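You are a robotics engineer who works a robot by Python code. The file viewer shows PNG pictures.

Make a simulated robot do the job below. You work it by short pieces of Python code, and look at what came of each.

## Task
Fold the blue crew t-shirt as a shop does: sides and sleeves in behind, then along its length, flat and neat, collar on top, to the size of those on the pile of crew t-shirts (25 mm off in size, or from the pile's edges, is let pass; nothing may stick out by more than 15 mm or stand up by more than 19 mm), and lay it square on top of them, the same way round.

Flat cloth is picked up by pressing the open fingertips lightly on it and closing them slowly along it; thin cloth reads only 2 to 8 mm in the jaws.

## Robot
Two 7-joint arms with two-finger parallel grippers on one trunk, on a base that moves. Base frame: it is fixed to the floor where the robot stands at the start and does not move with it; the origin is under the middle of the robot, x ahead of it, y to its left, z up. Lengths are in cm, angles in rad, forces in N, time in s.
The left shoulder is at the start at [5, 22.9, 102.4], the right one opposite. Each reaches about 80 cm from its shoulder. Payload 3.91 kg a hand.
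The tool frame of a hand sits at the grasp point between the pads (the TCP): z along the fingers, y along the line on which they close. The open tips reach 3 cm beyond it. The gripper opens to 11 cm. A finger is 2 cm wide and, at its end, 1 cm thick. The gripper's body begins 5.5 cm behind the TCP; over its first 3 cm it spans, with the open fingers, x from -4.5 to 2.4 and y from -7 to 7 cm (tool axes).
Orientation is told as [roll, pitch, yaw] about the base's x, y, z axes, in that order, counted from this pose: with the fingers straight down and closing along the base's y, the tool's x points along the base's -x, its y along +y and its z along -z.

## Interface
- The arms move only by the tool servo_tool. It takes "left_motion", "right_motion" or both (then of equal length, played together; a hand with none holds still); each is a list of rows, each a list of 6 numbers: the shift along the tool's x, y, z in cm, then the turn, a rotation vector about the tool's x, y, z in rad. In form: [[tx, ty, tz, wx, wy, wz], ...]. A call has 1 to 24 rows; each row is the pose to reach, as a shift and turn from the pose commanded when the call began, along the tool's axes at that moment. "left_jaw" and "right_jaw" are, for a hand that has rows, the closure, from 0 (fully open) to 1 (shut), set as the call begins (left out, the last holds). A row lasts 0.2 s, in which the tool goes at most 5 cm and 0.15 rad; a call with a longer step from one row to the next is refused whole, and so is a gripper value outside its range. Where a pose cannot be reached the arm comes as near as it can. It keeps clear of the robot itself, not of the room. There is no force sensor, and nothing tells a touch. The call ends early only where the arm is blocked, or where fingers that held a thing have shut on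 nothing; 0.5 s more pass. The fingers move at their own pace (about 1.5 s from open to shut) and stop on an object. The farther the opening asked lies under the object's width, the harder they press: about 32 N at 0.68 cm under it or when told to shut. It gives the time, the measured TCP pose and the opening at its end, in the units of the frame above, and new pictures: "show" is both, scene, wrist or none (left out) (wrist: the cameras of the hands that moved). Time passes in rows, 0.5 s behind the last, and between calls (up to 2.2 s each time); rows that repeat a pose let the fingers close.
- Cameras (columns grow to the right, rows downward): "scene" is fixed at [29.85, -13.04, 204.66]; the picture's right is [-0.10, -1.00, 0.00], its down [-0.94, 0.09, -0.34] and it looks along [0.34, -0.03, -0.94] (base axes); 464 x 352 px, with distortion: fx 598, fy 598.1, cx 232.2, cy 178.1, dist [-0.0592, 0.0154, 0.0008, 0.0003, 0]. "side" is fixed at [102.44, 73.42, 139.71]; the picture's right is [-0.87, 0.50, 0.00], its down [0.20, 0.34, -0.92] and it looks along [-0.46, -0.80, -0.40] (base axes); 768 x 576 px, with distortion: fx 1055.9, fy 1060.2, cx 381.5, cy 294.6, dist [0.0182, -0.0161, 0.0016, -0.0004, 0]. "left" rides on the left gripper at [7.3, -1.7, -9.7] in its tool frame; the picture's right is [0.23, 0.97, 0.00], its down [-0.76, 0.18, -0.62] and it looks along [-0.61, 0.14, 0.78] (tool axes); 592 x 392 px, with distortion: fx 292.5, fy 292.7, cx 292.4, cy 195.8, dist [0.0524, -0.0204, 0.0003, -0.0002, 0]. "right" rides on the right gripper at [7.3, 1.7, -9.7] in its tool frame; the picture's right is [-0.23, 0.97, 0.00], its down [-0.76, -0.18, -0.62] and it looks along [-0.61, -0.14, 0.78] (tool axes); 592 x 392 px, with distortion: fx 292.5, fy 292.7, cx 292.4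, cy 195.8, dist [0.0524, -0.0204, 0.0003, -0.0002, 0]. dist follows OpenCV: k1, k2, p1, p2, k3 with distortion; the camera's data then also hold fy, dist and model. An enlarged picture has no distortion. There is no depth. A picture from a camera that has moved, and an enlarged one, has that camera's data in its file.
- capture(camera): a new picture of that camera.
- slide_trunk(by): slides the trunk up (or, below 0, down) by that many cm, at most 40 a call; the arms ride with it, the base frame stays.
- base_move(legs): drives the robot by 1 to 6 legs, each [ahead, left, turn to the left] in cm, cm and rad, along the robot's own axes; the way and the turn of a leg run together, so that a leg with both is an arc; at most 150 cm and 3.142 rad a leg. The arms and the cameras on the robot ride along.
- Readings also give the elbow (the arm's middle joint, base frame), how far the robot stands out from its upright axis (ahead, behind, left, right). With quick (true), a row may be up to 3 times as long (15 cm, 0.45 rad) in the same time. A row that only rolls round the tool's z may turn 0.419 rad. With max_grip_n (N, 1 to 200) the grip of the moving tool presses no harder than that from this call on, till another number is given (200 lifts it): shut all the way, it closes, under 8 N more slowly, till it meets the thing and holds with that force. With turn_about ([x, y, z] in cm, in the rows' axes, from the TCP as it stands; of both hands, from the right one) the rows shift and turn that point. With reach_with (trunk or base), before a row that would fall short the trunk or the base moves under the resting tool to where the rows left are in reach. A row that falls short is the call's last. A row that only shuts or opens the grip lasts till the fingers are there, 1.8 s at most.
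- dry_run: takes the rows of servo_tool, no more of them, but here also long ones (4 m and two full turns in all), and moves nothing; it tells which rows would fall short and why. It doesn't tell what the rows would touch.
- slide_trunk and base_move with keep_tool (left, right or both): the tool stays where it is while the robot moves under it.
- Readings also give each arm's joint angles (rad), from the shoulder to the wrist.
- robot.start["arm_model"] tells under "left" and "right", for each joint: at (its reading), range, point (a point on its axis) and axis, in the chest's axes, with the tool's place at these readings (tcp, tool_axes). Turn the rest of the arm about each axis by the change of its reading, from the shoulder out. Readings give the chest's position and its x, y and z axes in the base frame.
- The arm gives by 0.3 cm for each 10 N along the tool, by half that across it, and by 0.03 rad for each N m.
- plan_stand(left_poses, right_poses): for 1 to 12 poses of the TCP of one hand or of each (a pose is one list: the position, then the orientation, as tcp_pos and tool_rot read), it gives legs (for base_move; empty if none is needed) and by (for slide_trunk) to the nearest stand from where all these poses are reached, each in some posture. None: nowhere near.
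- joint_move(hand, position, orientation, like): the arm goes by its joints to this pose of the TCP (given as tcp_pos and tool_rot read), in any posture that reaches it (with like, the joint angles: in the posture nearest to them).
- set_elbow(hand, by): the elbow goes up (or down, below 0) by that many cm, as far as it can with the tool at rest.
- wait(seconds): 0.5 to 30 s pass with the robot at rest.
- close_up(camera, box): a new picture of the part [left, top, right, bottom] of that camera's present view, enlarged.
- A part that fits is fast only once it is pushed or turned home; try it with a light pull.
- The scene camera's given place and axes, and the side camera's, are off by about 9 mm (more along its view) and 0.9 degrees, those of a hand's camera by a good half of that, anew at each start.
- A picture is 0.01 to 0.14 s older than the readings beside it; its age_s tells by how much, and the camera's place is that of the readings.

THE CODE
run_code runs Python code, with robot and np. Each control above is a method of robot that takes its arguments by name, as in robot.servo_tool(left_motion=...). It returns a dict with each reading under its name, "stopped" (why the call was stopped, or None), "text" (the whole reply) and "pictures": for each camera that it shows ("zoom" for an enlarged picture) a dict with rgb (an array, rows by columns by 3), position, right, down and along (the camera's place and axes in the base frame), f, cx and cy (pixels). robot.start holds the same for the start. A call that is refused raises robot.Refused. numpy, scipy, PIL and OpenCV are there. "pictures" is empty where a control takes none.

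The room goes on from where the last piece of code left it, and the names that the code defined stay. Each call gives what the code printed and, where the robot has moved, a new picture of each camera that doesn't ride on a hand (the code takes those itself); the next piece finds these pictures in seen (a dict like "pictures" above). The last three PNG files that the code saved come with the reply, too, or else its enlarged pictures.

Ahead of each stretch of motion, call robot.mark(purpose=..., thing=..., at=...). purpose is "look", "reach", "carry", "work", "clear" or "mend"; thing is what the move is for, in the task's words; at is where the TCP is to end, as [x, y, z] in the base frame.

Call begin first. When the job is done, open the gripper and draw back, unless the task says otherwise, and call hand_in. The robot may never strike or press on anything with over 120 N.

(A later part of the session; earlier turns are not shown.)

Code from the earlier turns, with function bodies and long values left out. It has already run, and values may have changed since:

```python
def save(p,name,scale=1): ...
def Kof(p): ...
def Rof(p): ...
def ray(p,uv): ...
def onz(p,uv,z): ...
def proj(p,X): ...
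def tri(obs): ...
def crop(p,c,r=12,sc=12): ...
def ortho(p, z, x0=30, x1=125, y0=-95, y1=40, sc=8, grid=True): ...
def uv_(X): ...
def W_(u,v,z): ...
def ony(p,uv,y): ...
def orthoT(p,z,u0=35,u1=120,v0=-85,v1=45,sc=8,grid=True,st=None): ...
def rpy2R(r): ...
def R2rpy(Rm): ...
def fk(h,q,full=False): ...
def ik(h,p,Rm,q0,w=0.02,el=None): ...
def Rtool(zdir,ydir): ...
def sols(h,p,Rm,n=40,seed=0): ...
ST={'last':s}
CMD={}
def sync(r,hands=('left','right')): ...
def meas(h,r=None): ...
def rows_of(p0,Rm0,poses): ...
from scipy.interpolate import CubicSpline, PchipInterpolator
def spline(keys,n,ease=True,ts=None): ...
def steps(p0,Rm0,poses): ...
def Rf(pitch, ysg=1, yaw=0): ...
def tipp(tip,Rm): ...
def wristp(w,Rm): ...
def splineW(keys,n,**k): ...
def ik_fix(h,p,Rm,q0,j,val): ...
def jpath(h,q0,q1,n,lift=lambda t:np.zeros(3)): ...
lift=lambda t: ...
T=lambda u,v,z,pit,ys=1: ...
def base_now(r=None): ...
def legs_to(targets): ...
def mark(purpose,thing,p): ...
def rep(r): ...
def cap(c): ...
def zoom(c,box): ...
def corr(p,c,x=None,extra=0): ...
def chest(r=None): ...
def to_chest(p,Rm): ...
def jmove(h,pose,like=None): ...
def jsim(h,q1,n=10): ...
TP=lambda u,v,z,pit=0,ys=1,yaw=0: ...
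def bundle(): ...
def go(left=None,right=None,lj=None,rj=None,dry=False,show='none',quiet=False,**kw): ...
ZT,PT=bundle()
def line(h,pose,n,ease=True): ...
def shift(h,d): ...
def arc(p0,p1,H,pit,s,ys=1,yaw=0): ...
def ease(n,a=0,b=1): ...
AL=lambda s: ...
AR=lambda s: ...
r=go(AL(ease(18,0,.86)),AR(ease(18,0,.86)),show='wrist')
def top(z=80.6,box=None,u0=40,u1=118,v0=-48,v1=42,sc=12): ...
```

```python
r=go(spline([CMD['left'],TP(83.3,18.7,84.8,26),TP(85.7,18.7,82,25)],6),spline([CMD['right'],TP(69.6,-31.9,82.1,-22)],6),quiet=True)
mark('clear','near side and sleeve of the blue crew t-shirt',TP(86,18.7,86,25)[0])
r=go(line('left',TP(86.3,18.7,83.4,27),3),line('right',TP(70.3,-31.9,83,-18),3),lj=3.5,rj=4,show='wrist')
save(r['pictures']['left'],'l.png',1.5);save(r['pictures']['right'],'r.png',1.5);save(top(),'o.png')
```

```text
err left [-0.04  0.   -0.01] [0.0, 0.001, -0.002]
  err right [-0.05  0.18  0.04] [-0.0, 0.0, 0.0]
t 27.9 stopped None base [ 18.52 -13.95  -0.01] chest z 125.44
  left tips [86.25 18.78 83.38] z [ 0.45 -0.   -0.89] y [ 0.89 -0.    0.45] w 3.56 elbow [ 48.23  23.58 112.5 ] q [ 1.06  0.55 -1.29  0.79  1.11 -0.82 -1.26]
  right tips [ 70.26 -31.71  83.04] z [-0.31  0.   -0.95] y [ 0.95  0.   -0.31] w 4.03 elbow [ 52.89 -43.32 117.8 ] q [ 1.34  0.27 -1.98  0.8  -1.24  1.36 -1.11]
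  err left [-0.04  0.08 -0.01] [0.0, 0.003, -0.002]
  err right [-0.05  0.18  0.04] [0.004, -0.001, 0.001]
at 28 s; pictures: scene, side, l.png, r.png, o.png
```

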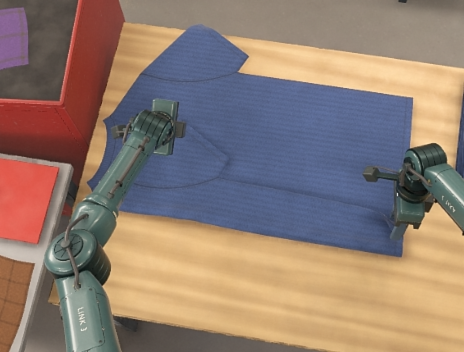

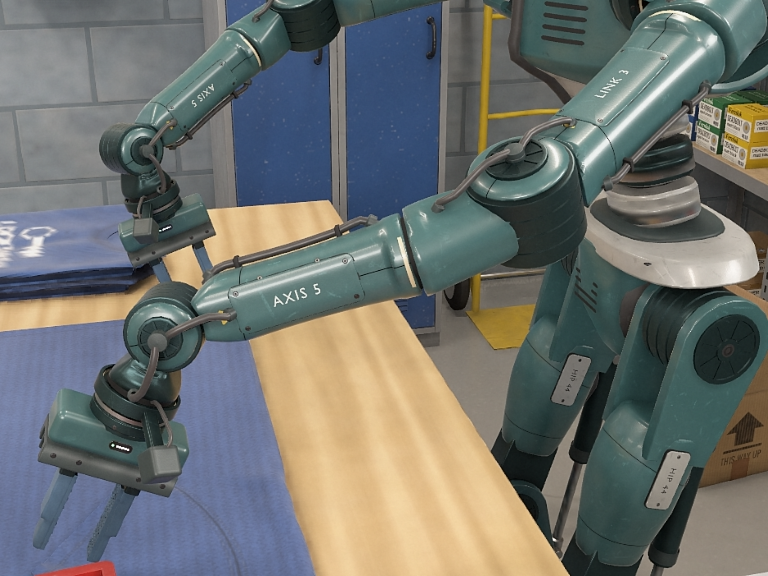

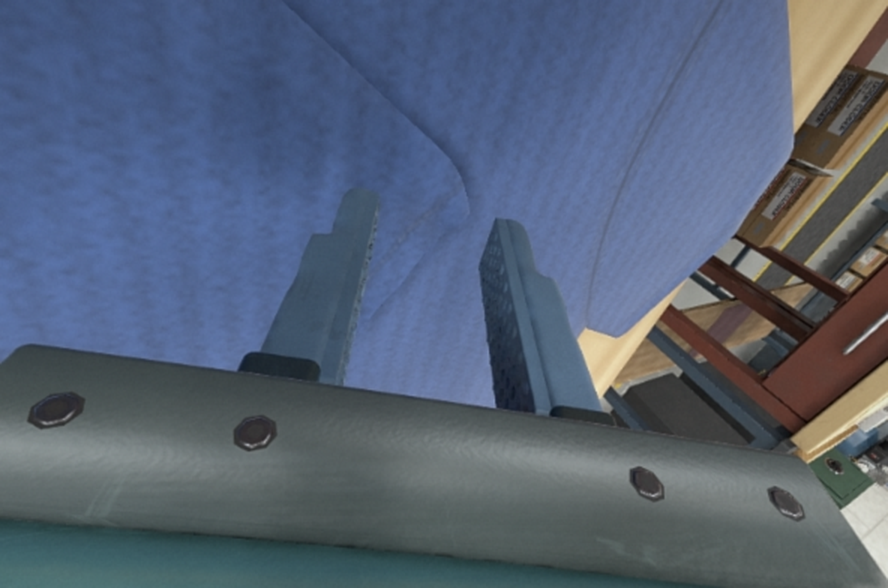

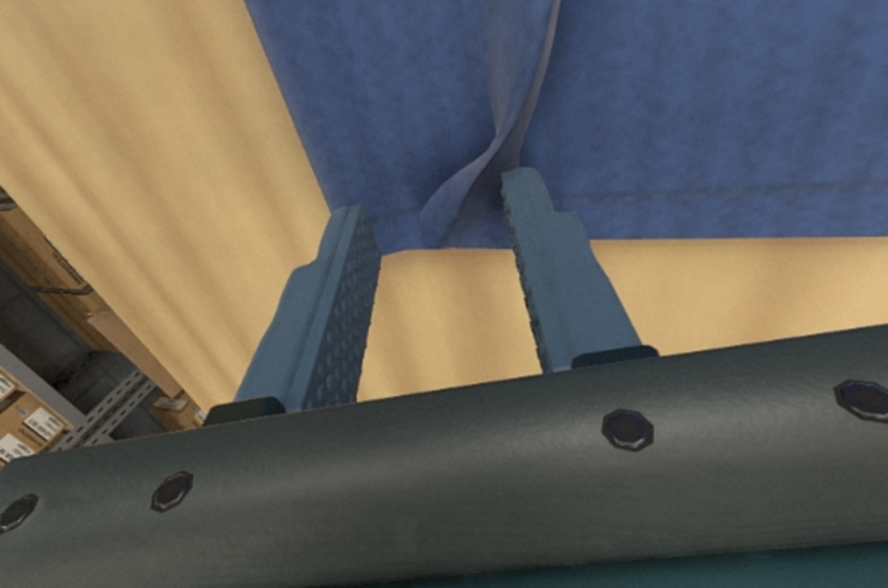

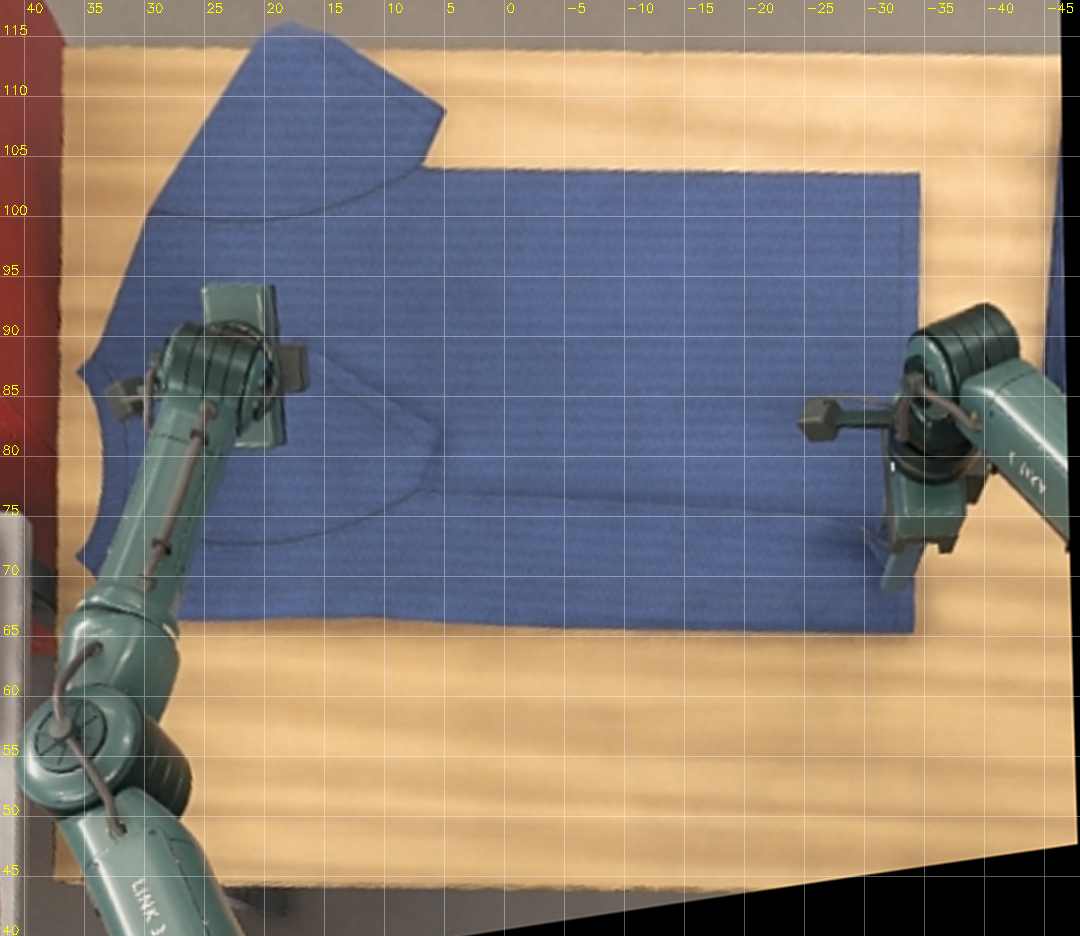

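```python
save(zoom('right',[230,40,400,200]),'z1.png',1.6)
save(zoom('scene',[350,190,430,270]),'z2.png',2)
```

```text
at 28 s; pictures: z1.png, z2.png
```

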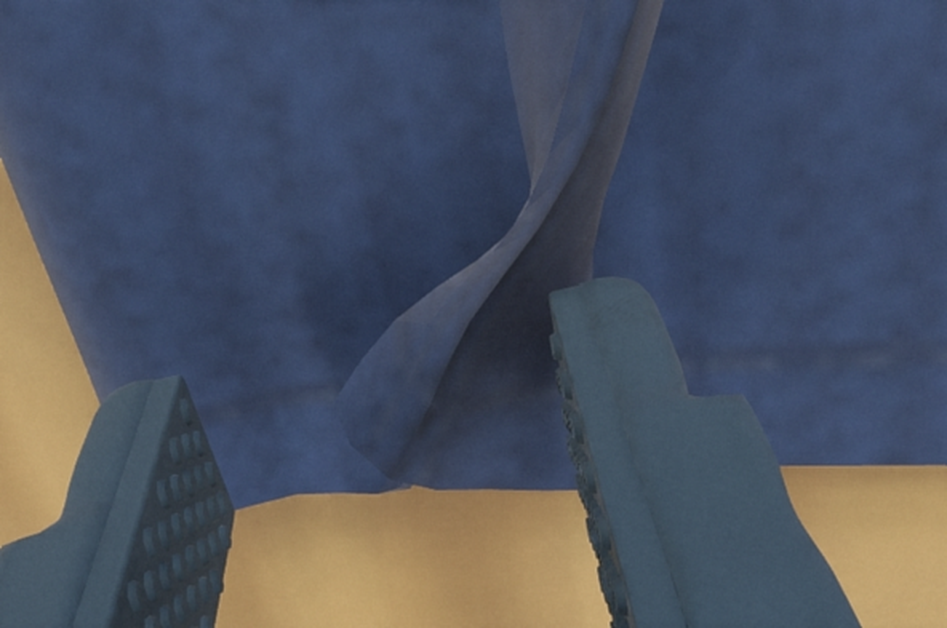

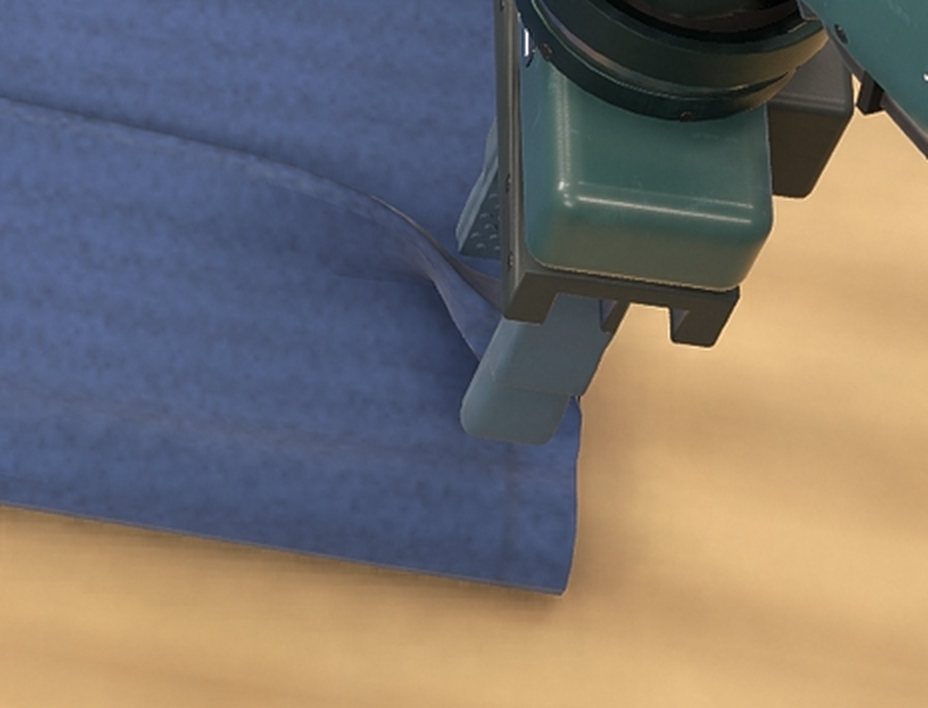

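```python
pR_=spline([CMD['right'],TP(72,-32.2,82.3,-3),TP(78,-32.2,82.0,8),TP(79,-32.2,86,10),TP(74,-32,94,5)],14,ts=[0,.22,.55,.75,1])
pL_=spline([CMD['left'],TP(84,18,90,25),TP(70,11,100,12),TP(58,5,104,0)],14)
t=go(pL_,pR_,dry=True)
if 'every' in t:
    mark('clear','hem corner of the blue crew t-shirt',pR_[-1][0])
    r=go(pL_,pR_,show='wrist'); print(r['stands out'])
    save(r['pictures']['left'],'l.png',1.5);save(r['pictures']['right'],'r.png',1.5);save(top(),'o.png')
```

```text
every row is in reach {'left': array([3.57, 0.05]), 'right': array([2.57, 0.08])}
t 31.3 stopped None base [ 18.52 -13.95  -0.01] chest z 125.46
  left tips [ 57.91   5.02 103.98] z [-0. -0. -1.] y [ 1. -0.  0.] w 3.56 elbow [ 44.79  31.65 121.02] q [ 1.33  0.88 -1.27  2.08  1.49 -1.74 -0.39]
  right tips [ 73.92 -31.89  94.03] z [ 0.09  0.01 -1.  ] y [ 1.   -0.    0.09] w 4.03 elbow [ 51.29 -50.69 127.1 ] q [ 1.66  0.52 -2.03  1.38 -1.47  1.12 -0.74]
  err left [-0.09  0.03 -0.02] [-0.002, 0.0, -0.002]
  err right [-0.07  0.1   0.03] [0.005, 0.0, 0.0]
[60.0, 30.0, 52.0, 44.0]
at 31 s; pictures: scene, side, l.png, r.png, o.png
```

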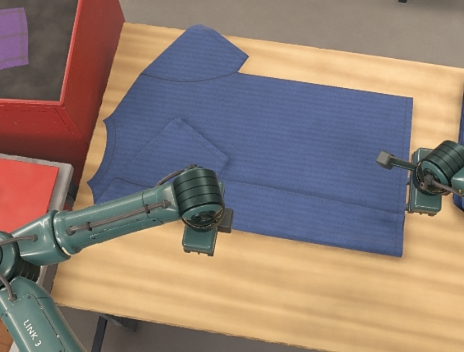

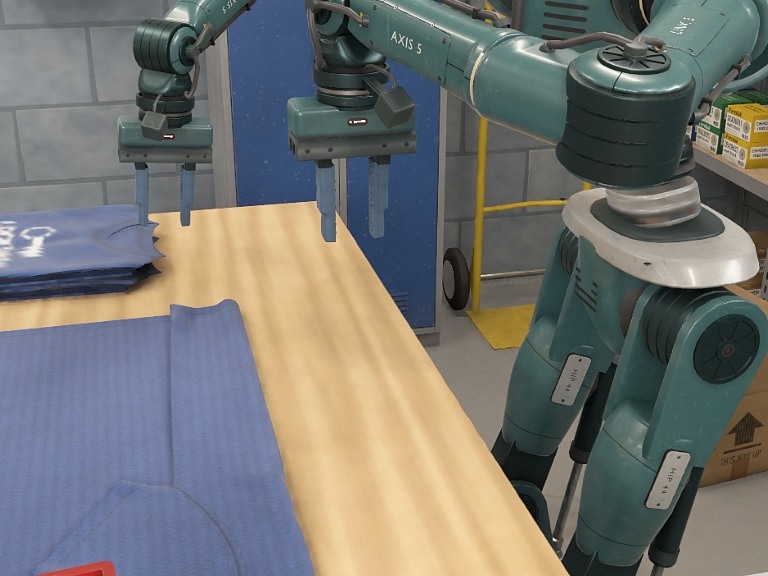

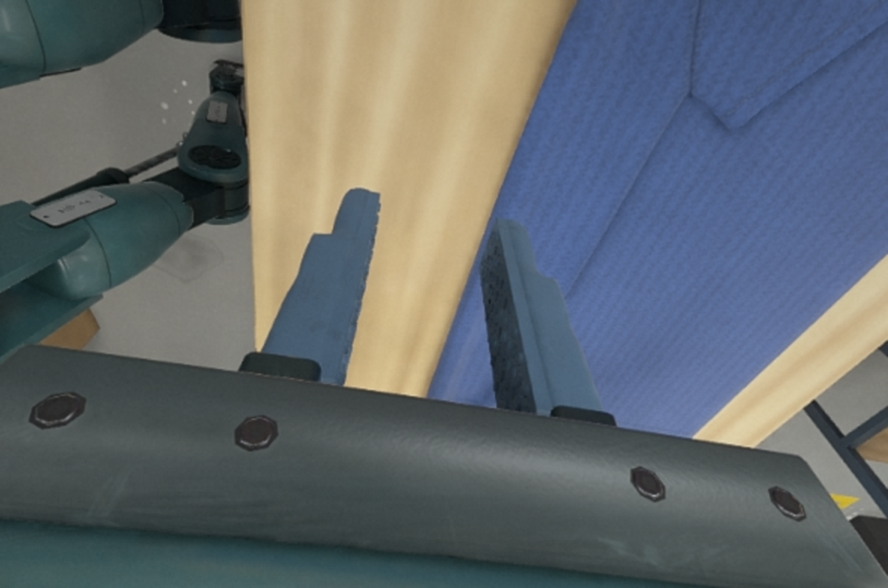

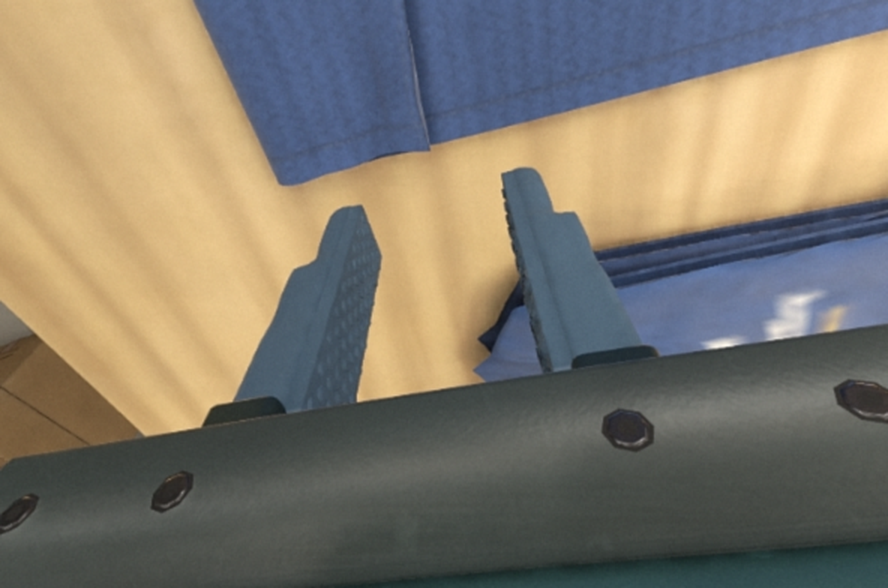

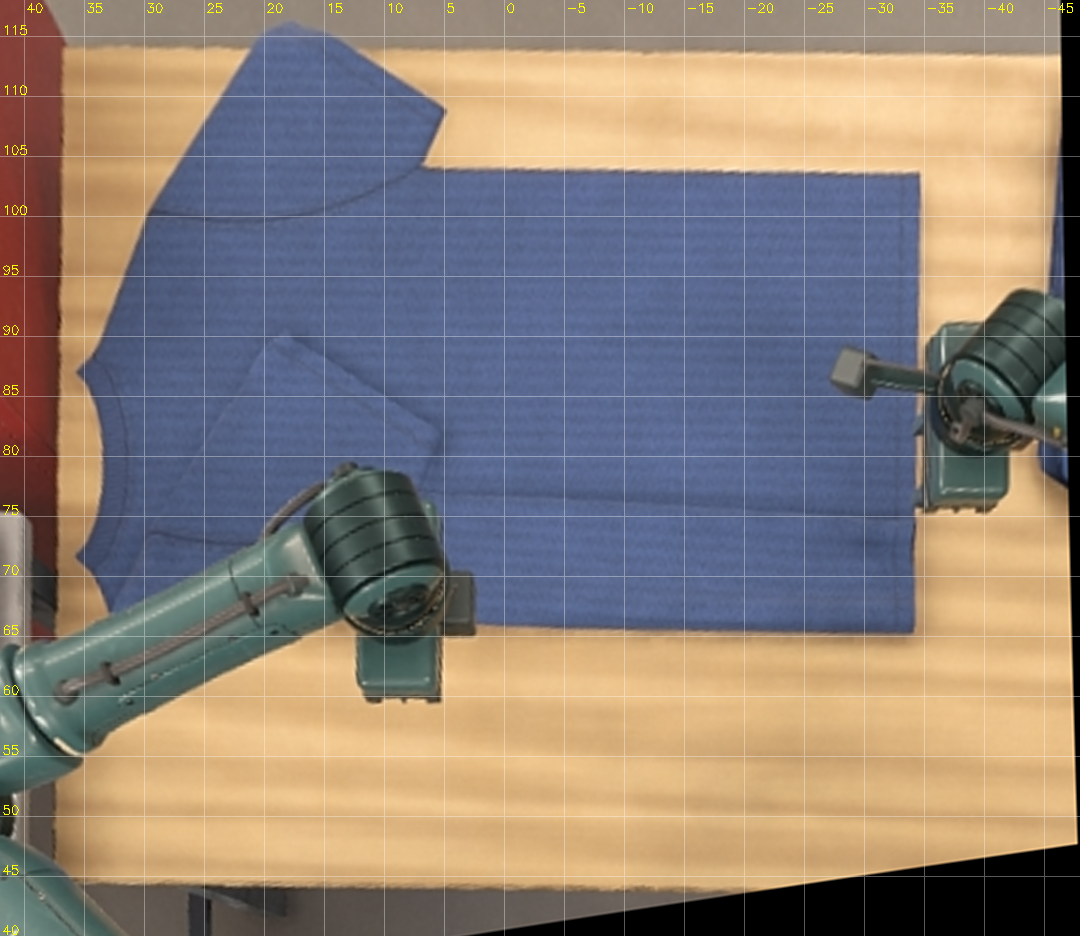

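```python
mark('reach','far side and sleeve of the blue crew t-shirt',[118,18.3,81])
r=robot.base_move(legs=legs_to([(8,-79,0)])); sync(r); rep(r)
R4=cap('right');L4=cap('left'); save(R4,'r.png',1.5); save(L4,'l.png',1.5); save(top(),'o.png')
```

```text
t 37.2 stopped None base [  8.24 -78.05   0.01] chest z 125.46
  left tips [ 47.43 -59.07 103.99] z [-0. -0. -1.] y [ 1.    0.01 -0.  ] w 3.56 elbow [ 33.95 -32.59 121.01] q [ 1.33  0.88 -1.27  2.08  1.49 -1.74 -0.39]
  right tips [ 63.86 -95.77  93.98] z [ 0.08  0.01 -1.  ] y [1.   0.01 0.08] w 4.03 elbow [  41.4 -114.8  127.1] q [ 1.66  0.52 -2.03  1.38 -1.47  1.12 -0.74]
at 37 s; pictures: scene, side, r.png, l.png, o.png
```

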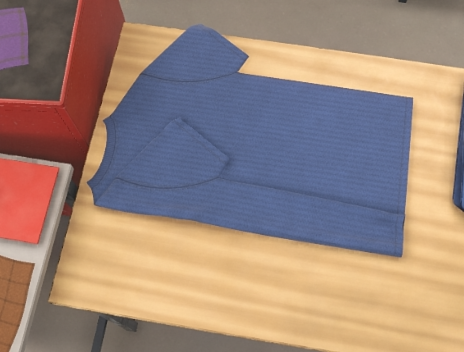

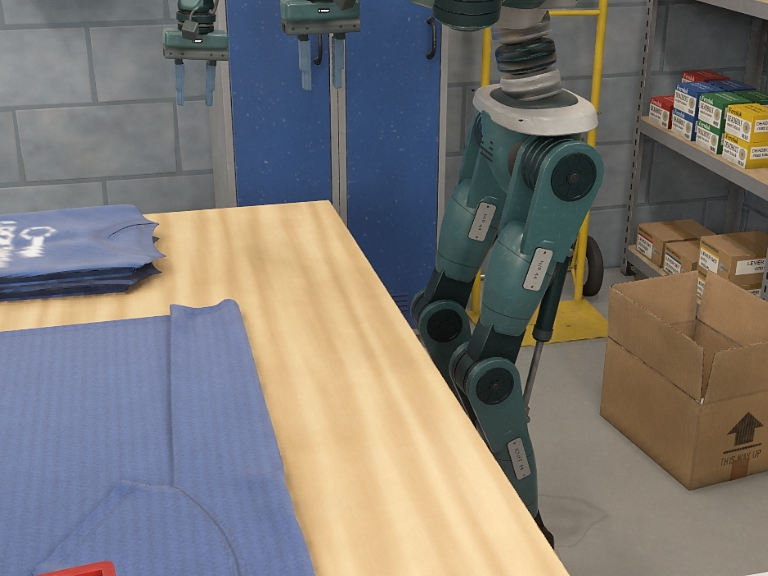

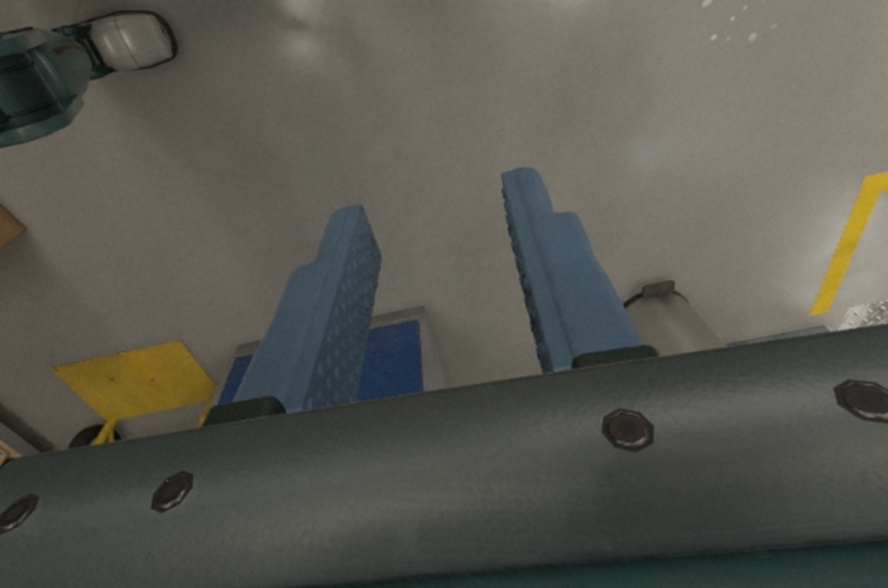

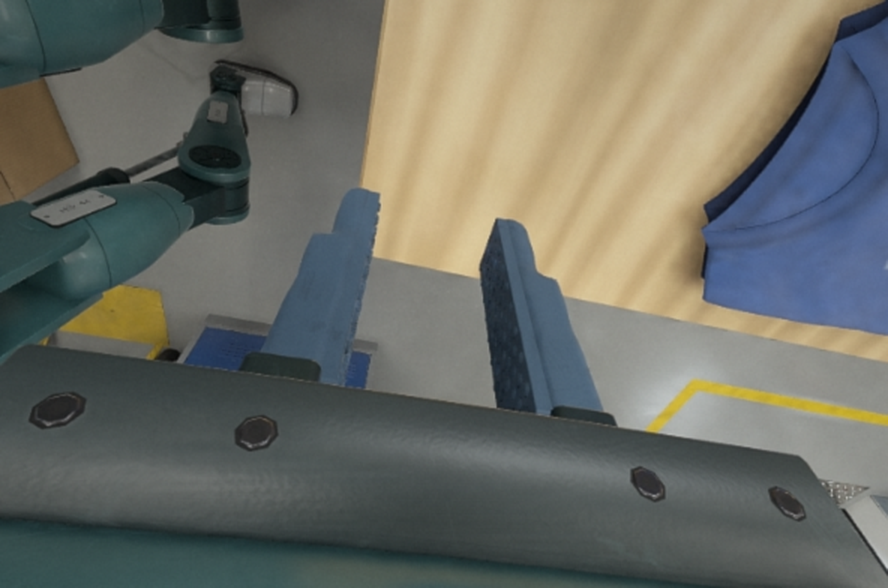

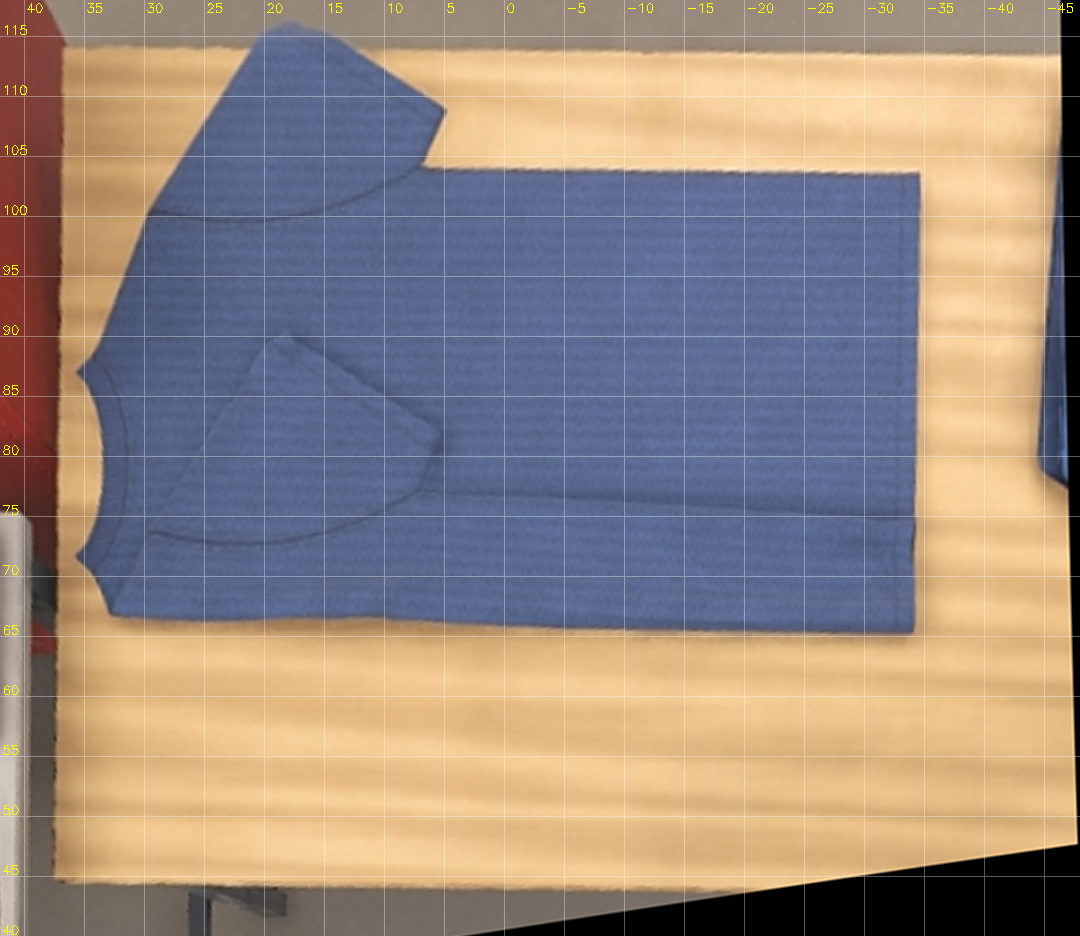

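```python
r=robot.base_move(legs=legs_to([(44,-115,np.pi/2),(114,-115,np.pi/2)])); sync(r); rep(r)
R5=cap('right');L5=cap('left'); save(R5,'r.png',1.5); save(L5,'l.png',1.5)
```

```text
t 48.8 stopped None base [ 114.59 -113.31    1.59] chest z 125.46
  left tips [ 95.04 -74.98 103.98] z [ 0. -0. -1.] y [-0.02  1.   -0.  ] w 3.56 elbow [ 68.68 -88.68 120.98] q [ 1.33  0.88 -1.27  2.08  1.49 -1.74 -0.39]
  right tips [131.66 -58.28  93.98] z [-0.01  0.08 -1.  ] y [-0.02  1.    0.08] w 4.03 elbow [150.82 -80.6  127.12] q [ 1.66  0.52 -2.03  1.38 -1.47  1.12 -0.74]
at 49 s; pictures: scene, side, r.png, l.png
```

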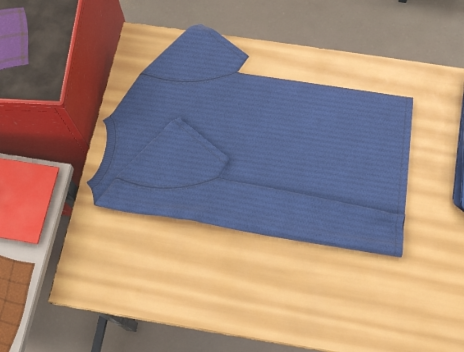

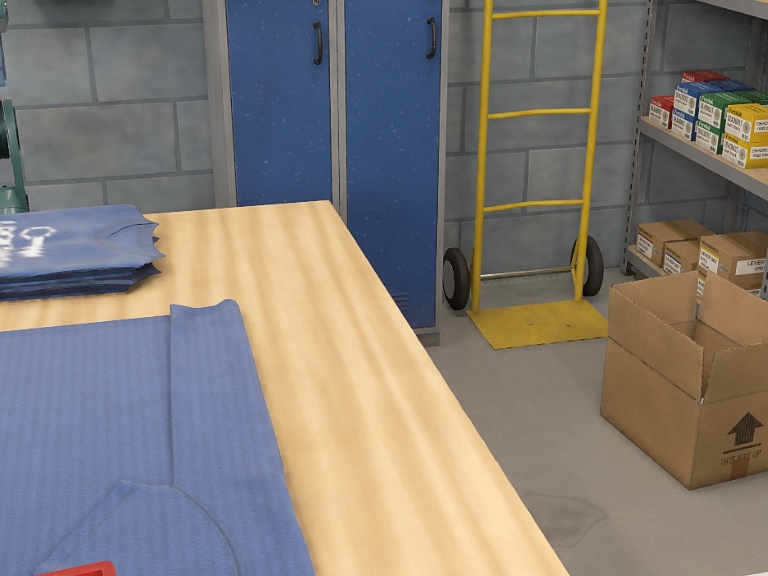

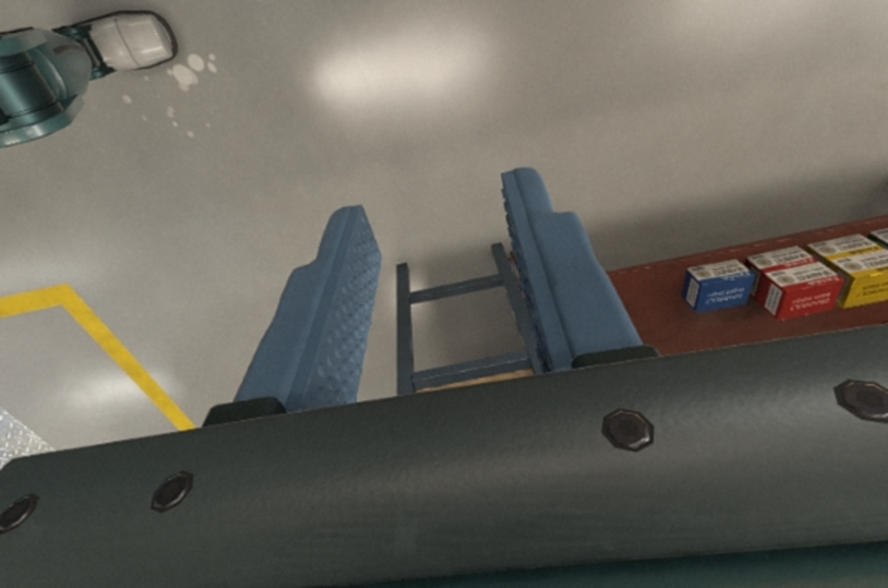

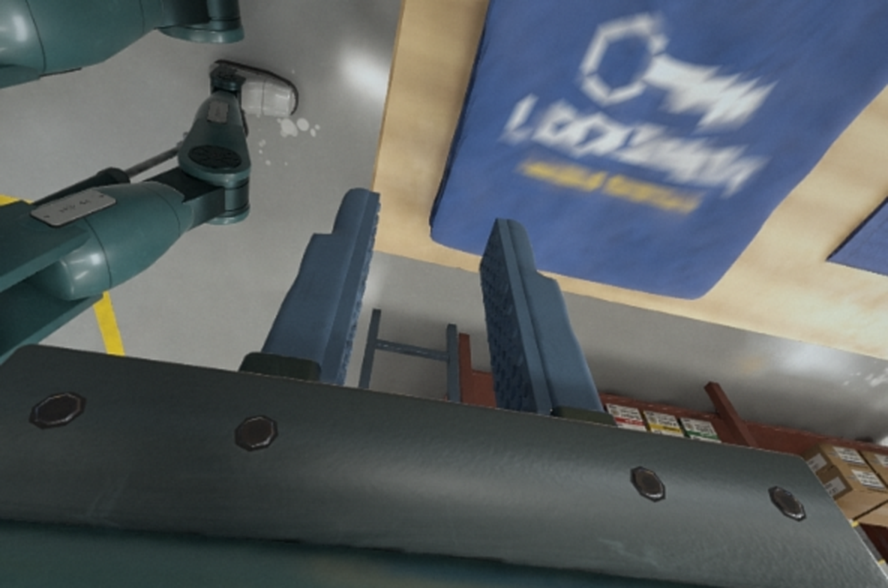

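```python
Q=corr(L5,'left')
print('hemF',uv_(onz(Q,np.array((828,260))/1.5,80.6)),'was',uv_(PT['hemF']))
print('edge',[uv_(onz(Q,np.array(q)/1.5,80.2))[:2] for q in [(400,2),(378,170),(385,251),(700,320),(885,358)]])
print('pile',[uv_(onz(Q,np.array(q)/1.5,83.2))[:2] for q in [(432,235),(700,297),(487,2),(880,88),(600,283)]])
Q=corr(R5,'right')
print('rack',[uv_(onz(Q,np.array(q)/1.5,z))[:2] for q,z in [((402,264),0),((497,243),0),((610,270),10),((880,215),10)]])
Q=corr(L4,'left')
print('L4 table',[uv_(onz(Q,np.array(q)/1.5,80.2))[:2] for q in [(386,2),(366,170),(385,258),(700,320),(885,358)]])
print('L4 pile',[uv_(onz(Q,np.array(q)/1.5,82.6))[:2] for q in [(840,42),(702,228),(703,300),(885,333)]])
```

```text
hemF [102.77 -33.91  80.6 ] was [103.45 -34.73  80.76]
edge [array([ 91.9 , -78.37]), array([104.17, -78.01]), array([112.29, -76.04]), array([112.94, -40.58]), array([113.06, -16.43])]
pile [array([107.6 , -72.34]), array([108.21, -45.35]), array([ 90.23, -72.9 ]), array([ 88.66, -44.73]), array([108.94, -55.47])]
rack [array([194.42, -74.42]), array([194.7 , -46.42]), array([205.26, -17.94]), array([206.77,  52.21])]
L4 table [array([ 43.09, -56.06]), array([ 43.29, -68.33]), array([ 46.33, -77.03]), array([ 81.62, -77.12]), array([105.76, -77.43])]
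L4 pile [array([ 73.27, -51.09]), array([ 72.97, -65.77]), array([ 77.96, -73.01]), array([ 98.68, -72.62])]
at 49 s; pictures: none, as the robot has not moved
```

```python
r=robot.base_move(legs=legs_to([(149,-78,np.pi),(139.5,-14,np.pi)])); sync(r); rep(r)
R6=cap('right');L6=cap('left'); save(R6,'r.png',1.5); save(L6,'l.png',1.5)
```

```text
t 60.2 stopped None base [143.54 -11.72   3.12] chest z 125.47
  left tips [103.89 -29.73 103.96] z [ 0.  0. -1.] y [-1.    0.02 -0.  ] w 3.56 elbow [116.47 -56.6  121.  ] q [ 1.33  0.88 -1.27  2.08  1.49 -1.74 -0.39]
  right tips [88.73  7.54 93.99] z [-0.08 -0.   -1.  ] y [-1.    0.02  0.08] w 4.03 elbow [111.83  25.83 127.09] q [ 1.66  0.52 -2.03  1.38 -1.47  1.12 -0.74]
at 60 s; pictures: scene, side, r.png, l.png
```

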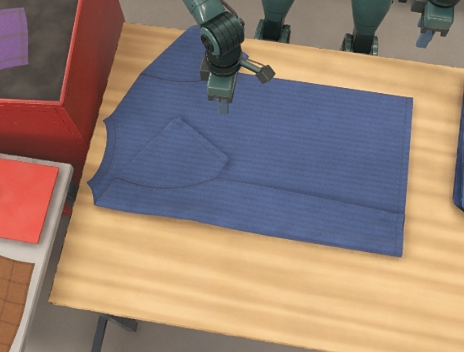

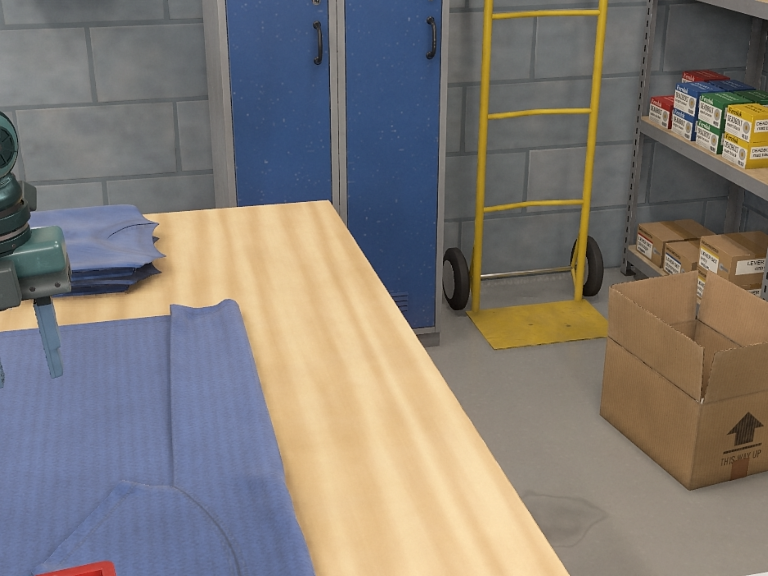

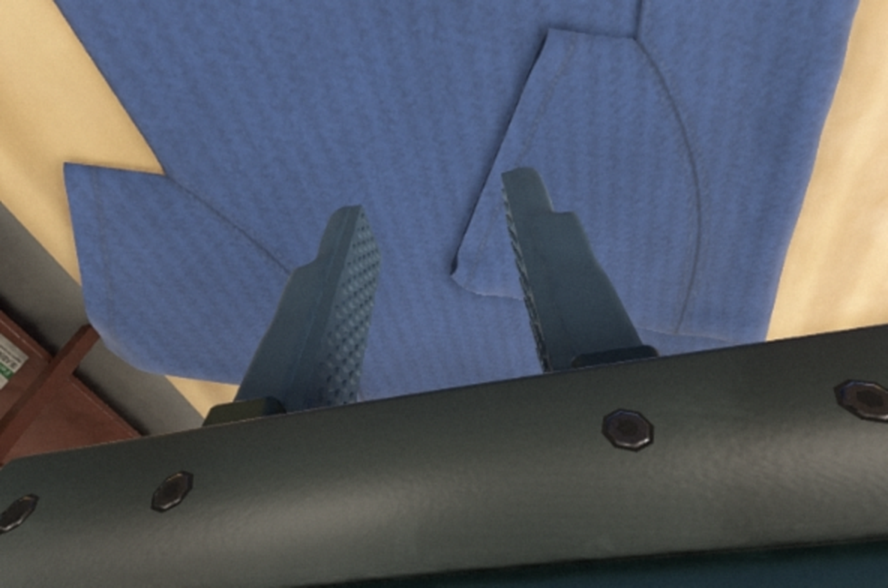

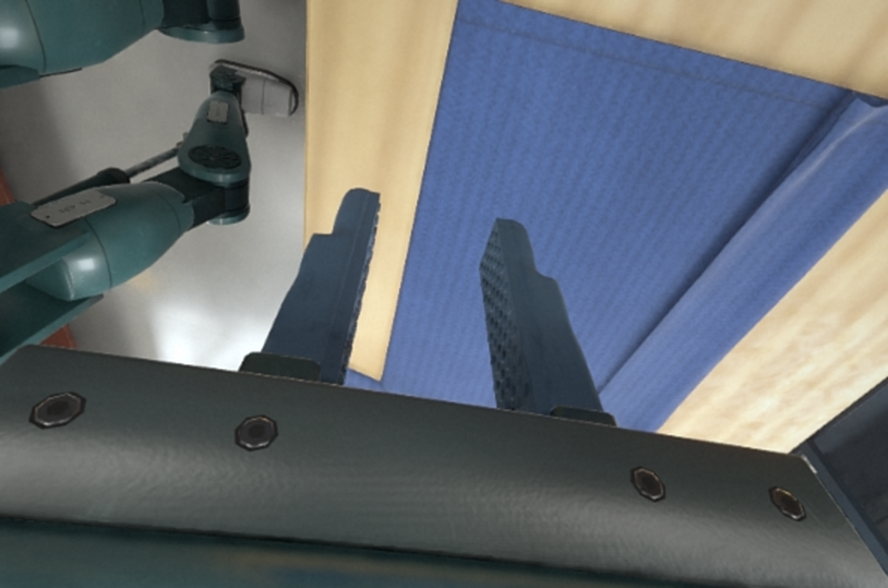

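```python
Q=corr(R6,'right')
print('cuffF',uv_(onz(Q,np.array((64,162))/1.5,80.5)),uv_(PT['cuffF']),'pitF',uv_(onz(Q,np.array((165,175))/1.5,80.5)),uv_(PT['pitF']))
print('near fold edge',[uv_(onz(Q,np.array(q)/1.5,81.2))[:2] for q in [(858,2),(808,180),(768,335)]])
print('table edge',[uv_(onz(Q,np.array(q)/1.5,80.2))[:2] for q in [(2,203),(80,285),(166,377),(205,420)]])
Q=corr(L6,'left')
print('side edge',[uv_(onz(Q,np.array(q)/1.5,80.5))[:2] for q in [(458,2),(420,190),(383,378)]],'hem',[uv_(onz(Q,np.array(q)/1.5,80.5))[:2] for q in [(500,1),(700,52),(850,90)]])
print('table edge',[uv_(onz(Q,np.array(q)/1.5,80.2))[:2] for q in [(307,2),(305,240)]])
pre=TP(120.5,18.5,94,75,-1,180)
q,e=ik_fix('right',*to_chest(*pre),np.array([.1,1.35,-2,2.2,-1.5,-1.6,.7]),0,0.2); print(q,e); jsim('right',q)
```

```text
cuffF [108.56   5.51  80.5 ] [108.65   4.72  80.78] pitF [103.99   7.6   80.5 ] [103.9    6.58  80.78]
near fold edge [array([66.15,  9.12]), array([66.09, 19.  ]), array([65.71, 33.41])]
table edge [array([113.75,   6.7 ]), array([113.93,  12.91]), array([114.31,  22.54]), array([114.6 ,  28.47])]
side edge [array([103.32, -33.8 ]), array([103.49, -19.75]), array([103.59,   6.16])] hem [array([100.53, -34.42]), array([ 85.49, -34.24]), array([ 73.07, -34.05])]
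table edge [array([113.46, -31.64]), array([113.47, -12.19])]
[ 0.2   1.42 -1.88  2.36 -1.43 -1.49  0.63] 5.0242958677880805e-15
   tips [89.  8. 94.] low 93.8 elbow [112.  26. 127.]
   tips [92.  5. 88.] low 87.8 elbow [113.  28. 123.]
   tips [96.  2. 84.] low 83.8 elbow [115.  30. 120.]
   tips [100.  -0.  82.] low 81.2 elbow [118.  32. 117.]
   tips [104.  -1.  81.] low 80.2 elbow [122.  34. 115.]
   tips [107.  -1.  82.] low 80.4 elbow [125.  36. 113.]
   tips [110.   1.  84.] low 81.4 elbow [129.  38. 113.]
   tips [112.   4.  86.] low 83.1 elbow [132.  39. 114.]
   tips [115.   8.  88.] low 85.2 elbow [135.  40. 115.]
   tips [117.  13.  91.] low 87.9 elbow [137.  41. 117.]
   tips [121.  18.  94.] low 91.1 elbow [139.  41. 119.]
at 60 s; pictures: none, as the robot has not moved
```

```python
pR_=spline([CMD['right'],TP(91,10,104,25,1,180),TP(92,13,112,40,1,180)],10)
pL_=spline([CMD['left'],TP(100.6,-32.4,90,0,1,180),TP(100.6,-32.5,83.5,0,1,180)],10)
t=go(pL_,pR_,dry=True)
qq=np.array(ST['last']['right_joint angles'])
for p in pR_: qq,e=ik('right',*to_chest(*p),qq,w=.1)
c,A=chest()
for t_ in np.linspace(0,1,11):
    Tt,B=fk('right',qq+(q-qq)*t_); print(np.round(c+A@(Tt+3*B[:,2])),end=' ')
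```

```text
every row is in reach {'left': array([2.5, 0. ]), 'right': array([2.24, 0.07])}
[ 92.  13. 112.] [ 95.   8. 105.] [ 99.   3. 101.] [103.   0.  99.] [106.  -2.  98.] [108.  -2.  98.] [110.  -1.  98.] [111.   2.  97.] [113.   7.  96.] [116.  12.  95.] [121.  18.  94.]
at 60 s; pictures: scene, side
```

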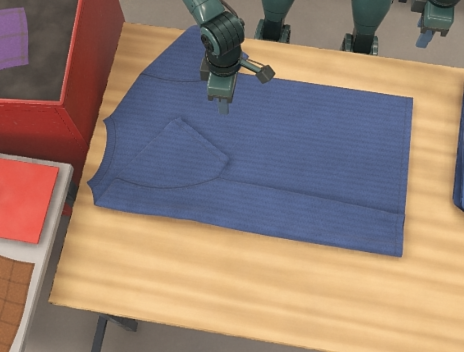

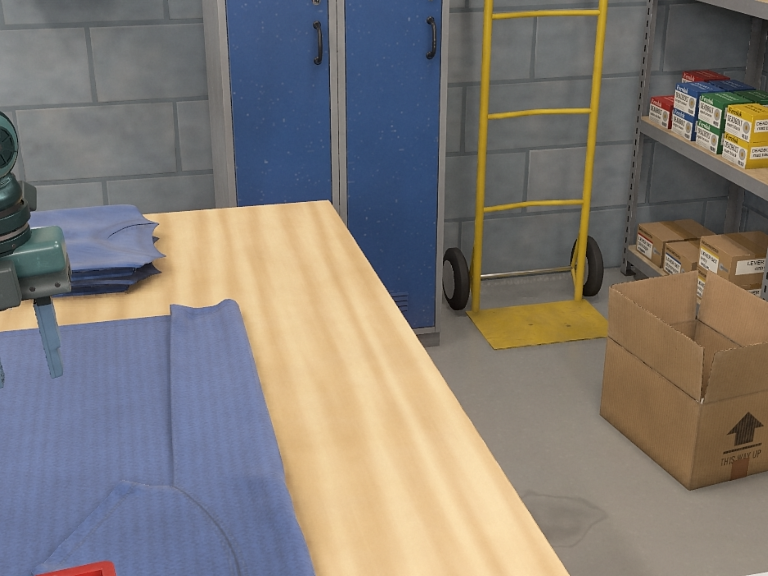

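```python
pR_=spline([CMD['right'],TP(93,12,106,35,1,180)],9)
pL_=spline([CMD['left'],TP(100.6,-32.4,90,0,1,180),TP(100.6,-32.5,83.5,0,1,180)],9)
mark('reach','far sleeve tip and hem corner of the blue crew t-shirt',[117.5,18.5,81.5])
r=go(pL_,pR_,lj=4.1,rj=7)
pre=TP(120.5,18.8,91.5,75,-1,180)
q,e=ik_fix('right',*to_chest(*pre),np.array([.1,1.35,-2,2.2,-1.5,-1.6,.7]),0,0.2); print(q,e)
c,A=chest(); q0=np.array(ST['last']['right_joint angles'])
low=min(min((c+A@(Tt+3*B[:,2]+sg*4.5*B[:,1]))[2] for sg in(1,-1)) for Tt,B in (fk('right',q0+(q-q0)*t_) for t_ in np.linspace(0,1,21))); print('lowest',low)
if low>84:
    r=jmove('right',pre,q)
    R7=cap('right');L7=cap('left'); save(R7,'r.png',1.5); save(L7,'l.png',1.5)
```

```text
t 62.9 stopped None base [143.54 -11.71   3.12] chest z 125.57
  left tips [100.59 -32.49  83.48] z [ 0.    0.01 -1.  ] y [-1. -0. -0.] w 4.16 elbow [118.43 -55.46 113.32] q [ 0.98  0.82 -1.45  1.74  1.13 -1.33 -0.6 ]
  right tips [ 92.99  12.09 106.04] z [-0.57  0.   -0.82] y [-0.82  0.    0.57] w 7.05 elbow [121.81  36.08 132.19] q [ 1.97  0.96 -2.1   2.11 -2.08  1.04 -0.28]
  err left [-0.02 -0.   -0.02] [0.005, -0.002, 0.002]
  err right [-0.02  0.09  0.04] [-0.0, -0.004, -0.0]
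[ 0.2   1.36 -1.88  2.27 -1.42 -1.5   0.67] 1.616421190767561e-10
lowest 87.15316640179576
t 66.9 stopped None base [143.54 -11.71   3.12] chest z 125.39
  left tips [100.59 -32.49  83.49] z [ 0.    0.01 -1.  ] y [-1. -0. -0.] w 4.16 elbow [118.25 -55.5  113.61] q [ 1.    0.83 -1.47  1.74  1.14 -1.32 -0.59]
  right tips [120.48  18.83  91.49] z [-0.97  0.   -0.26] y [ 0.26  0.   -0.97] w 7.05 elbow [138.9   41.11 117.09] q [ 0.2   1.36 -1.87  2.27 -1.43 -1.5   0.66]
at 67 s; pictures: scene, side, r.png, l.png
```

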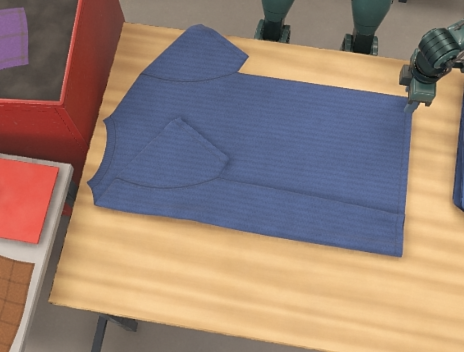

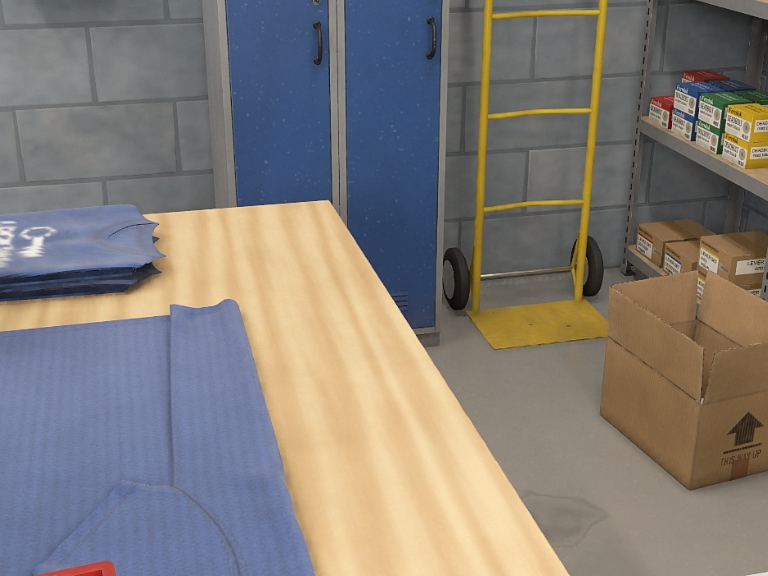

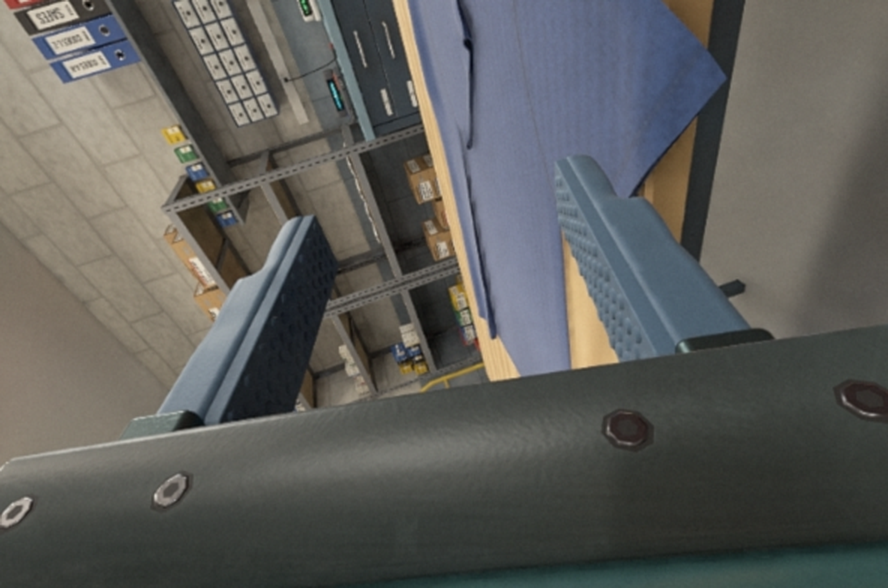

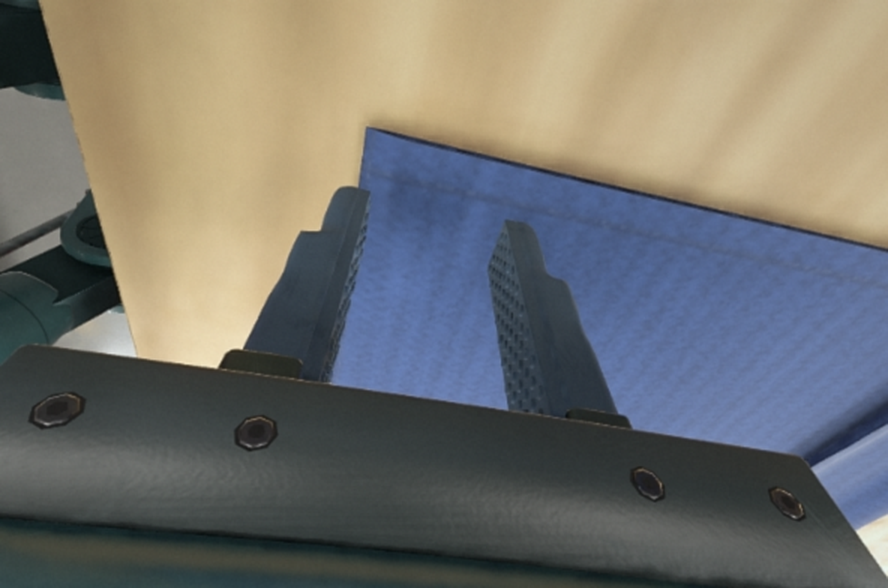

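```python
Q=corr(R7,'right')
for z in (78.5,79,79.5): print('tip',uv_(onz(Q,np.array((728,77))/1.5,z)))
print('edge',[uv_(onz(Q,np.array(q)/1.5,80.2))[:2] for q in [(642,190),(610,345)]])
print('hem corner',uv_(onz(corr(L7,'left'),np.array((366,127))/1.5,80.55)))
Z=zoom('right',[380,0,520,150]); save(Z,'z1.png',1.6)
```

```text
tip [116.9   18.47  78.5 ]
tip [117.44  18.71  79.  ]
tip [117.97  18.95  79.5 ]
edge [array([114.55,  13.19]), array([111.98,  -0.88])]
hem corner [103.51 -34.18  80.55]
at 67 s; pictures: z1.png
```

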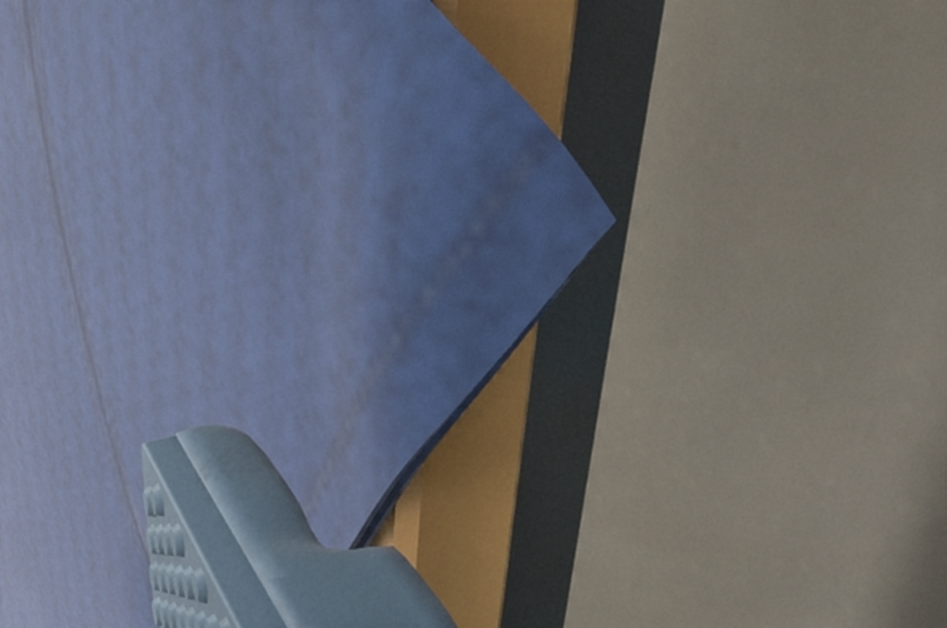

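```python
pR_=spline([CMD['right'],TP(120.6,18.6,84.5,78,-1,180),TP(119.5,18.6,80.8,80,-1,180),TP(115.4,18.6,80.5,80,-1,180)],13)
pL_=spline([CMD['left'],TP(100.6,-32.1,81,0,1,180),TP(100.6,-32.1,79.95,0,1,180)],13,ts=[0,.6,1])
r=go(pL_,pR_,show='wrist')
R8=r['pictures']['right'];L8=r['pictures']['left']; save(R8,'r.png',1.5); save(L8,'l.png',1.5)
```

```text
t 69.9 stopped None base [143.54 -11.71   3.12] chest z 125.41
  left tips [100.6  -32.08  80.23] z [-0.01 -0.01 -1.  ] y [-1.   -0.    0.01] w 4.13 elbow [118.05 -54.44 112.  ] q [ 0.96  0.78 -1.49  1.67  1.08 -1.27 -0.59]
  right tips [115.44  18.51  80.49] z [-0.98  0.   -0.18] y [ 0.18 -0.   -0.98] w 7.05 elbow [136.71  36.89 108.1 ] q [ 0.2   1.03 -1.76  1.77 -1.37 -1.46  0.84]
  err left [0.02 0.03 0.28] [-0.005, 0.007, 0.002]
  err right [ 0.03 -0.1  -0.  ] [-0.002, -0.003, -0.005]
at 70 s; pictures: scene, side, r.png, l.png
```

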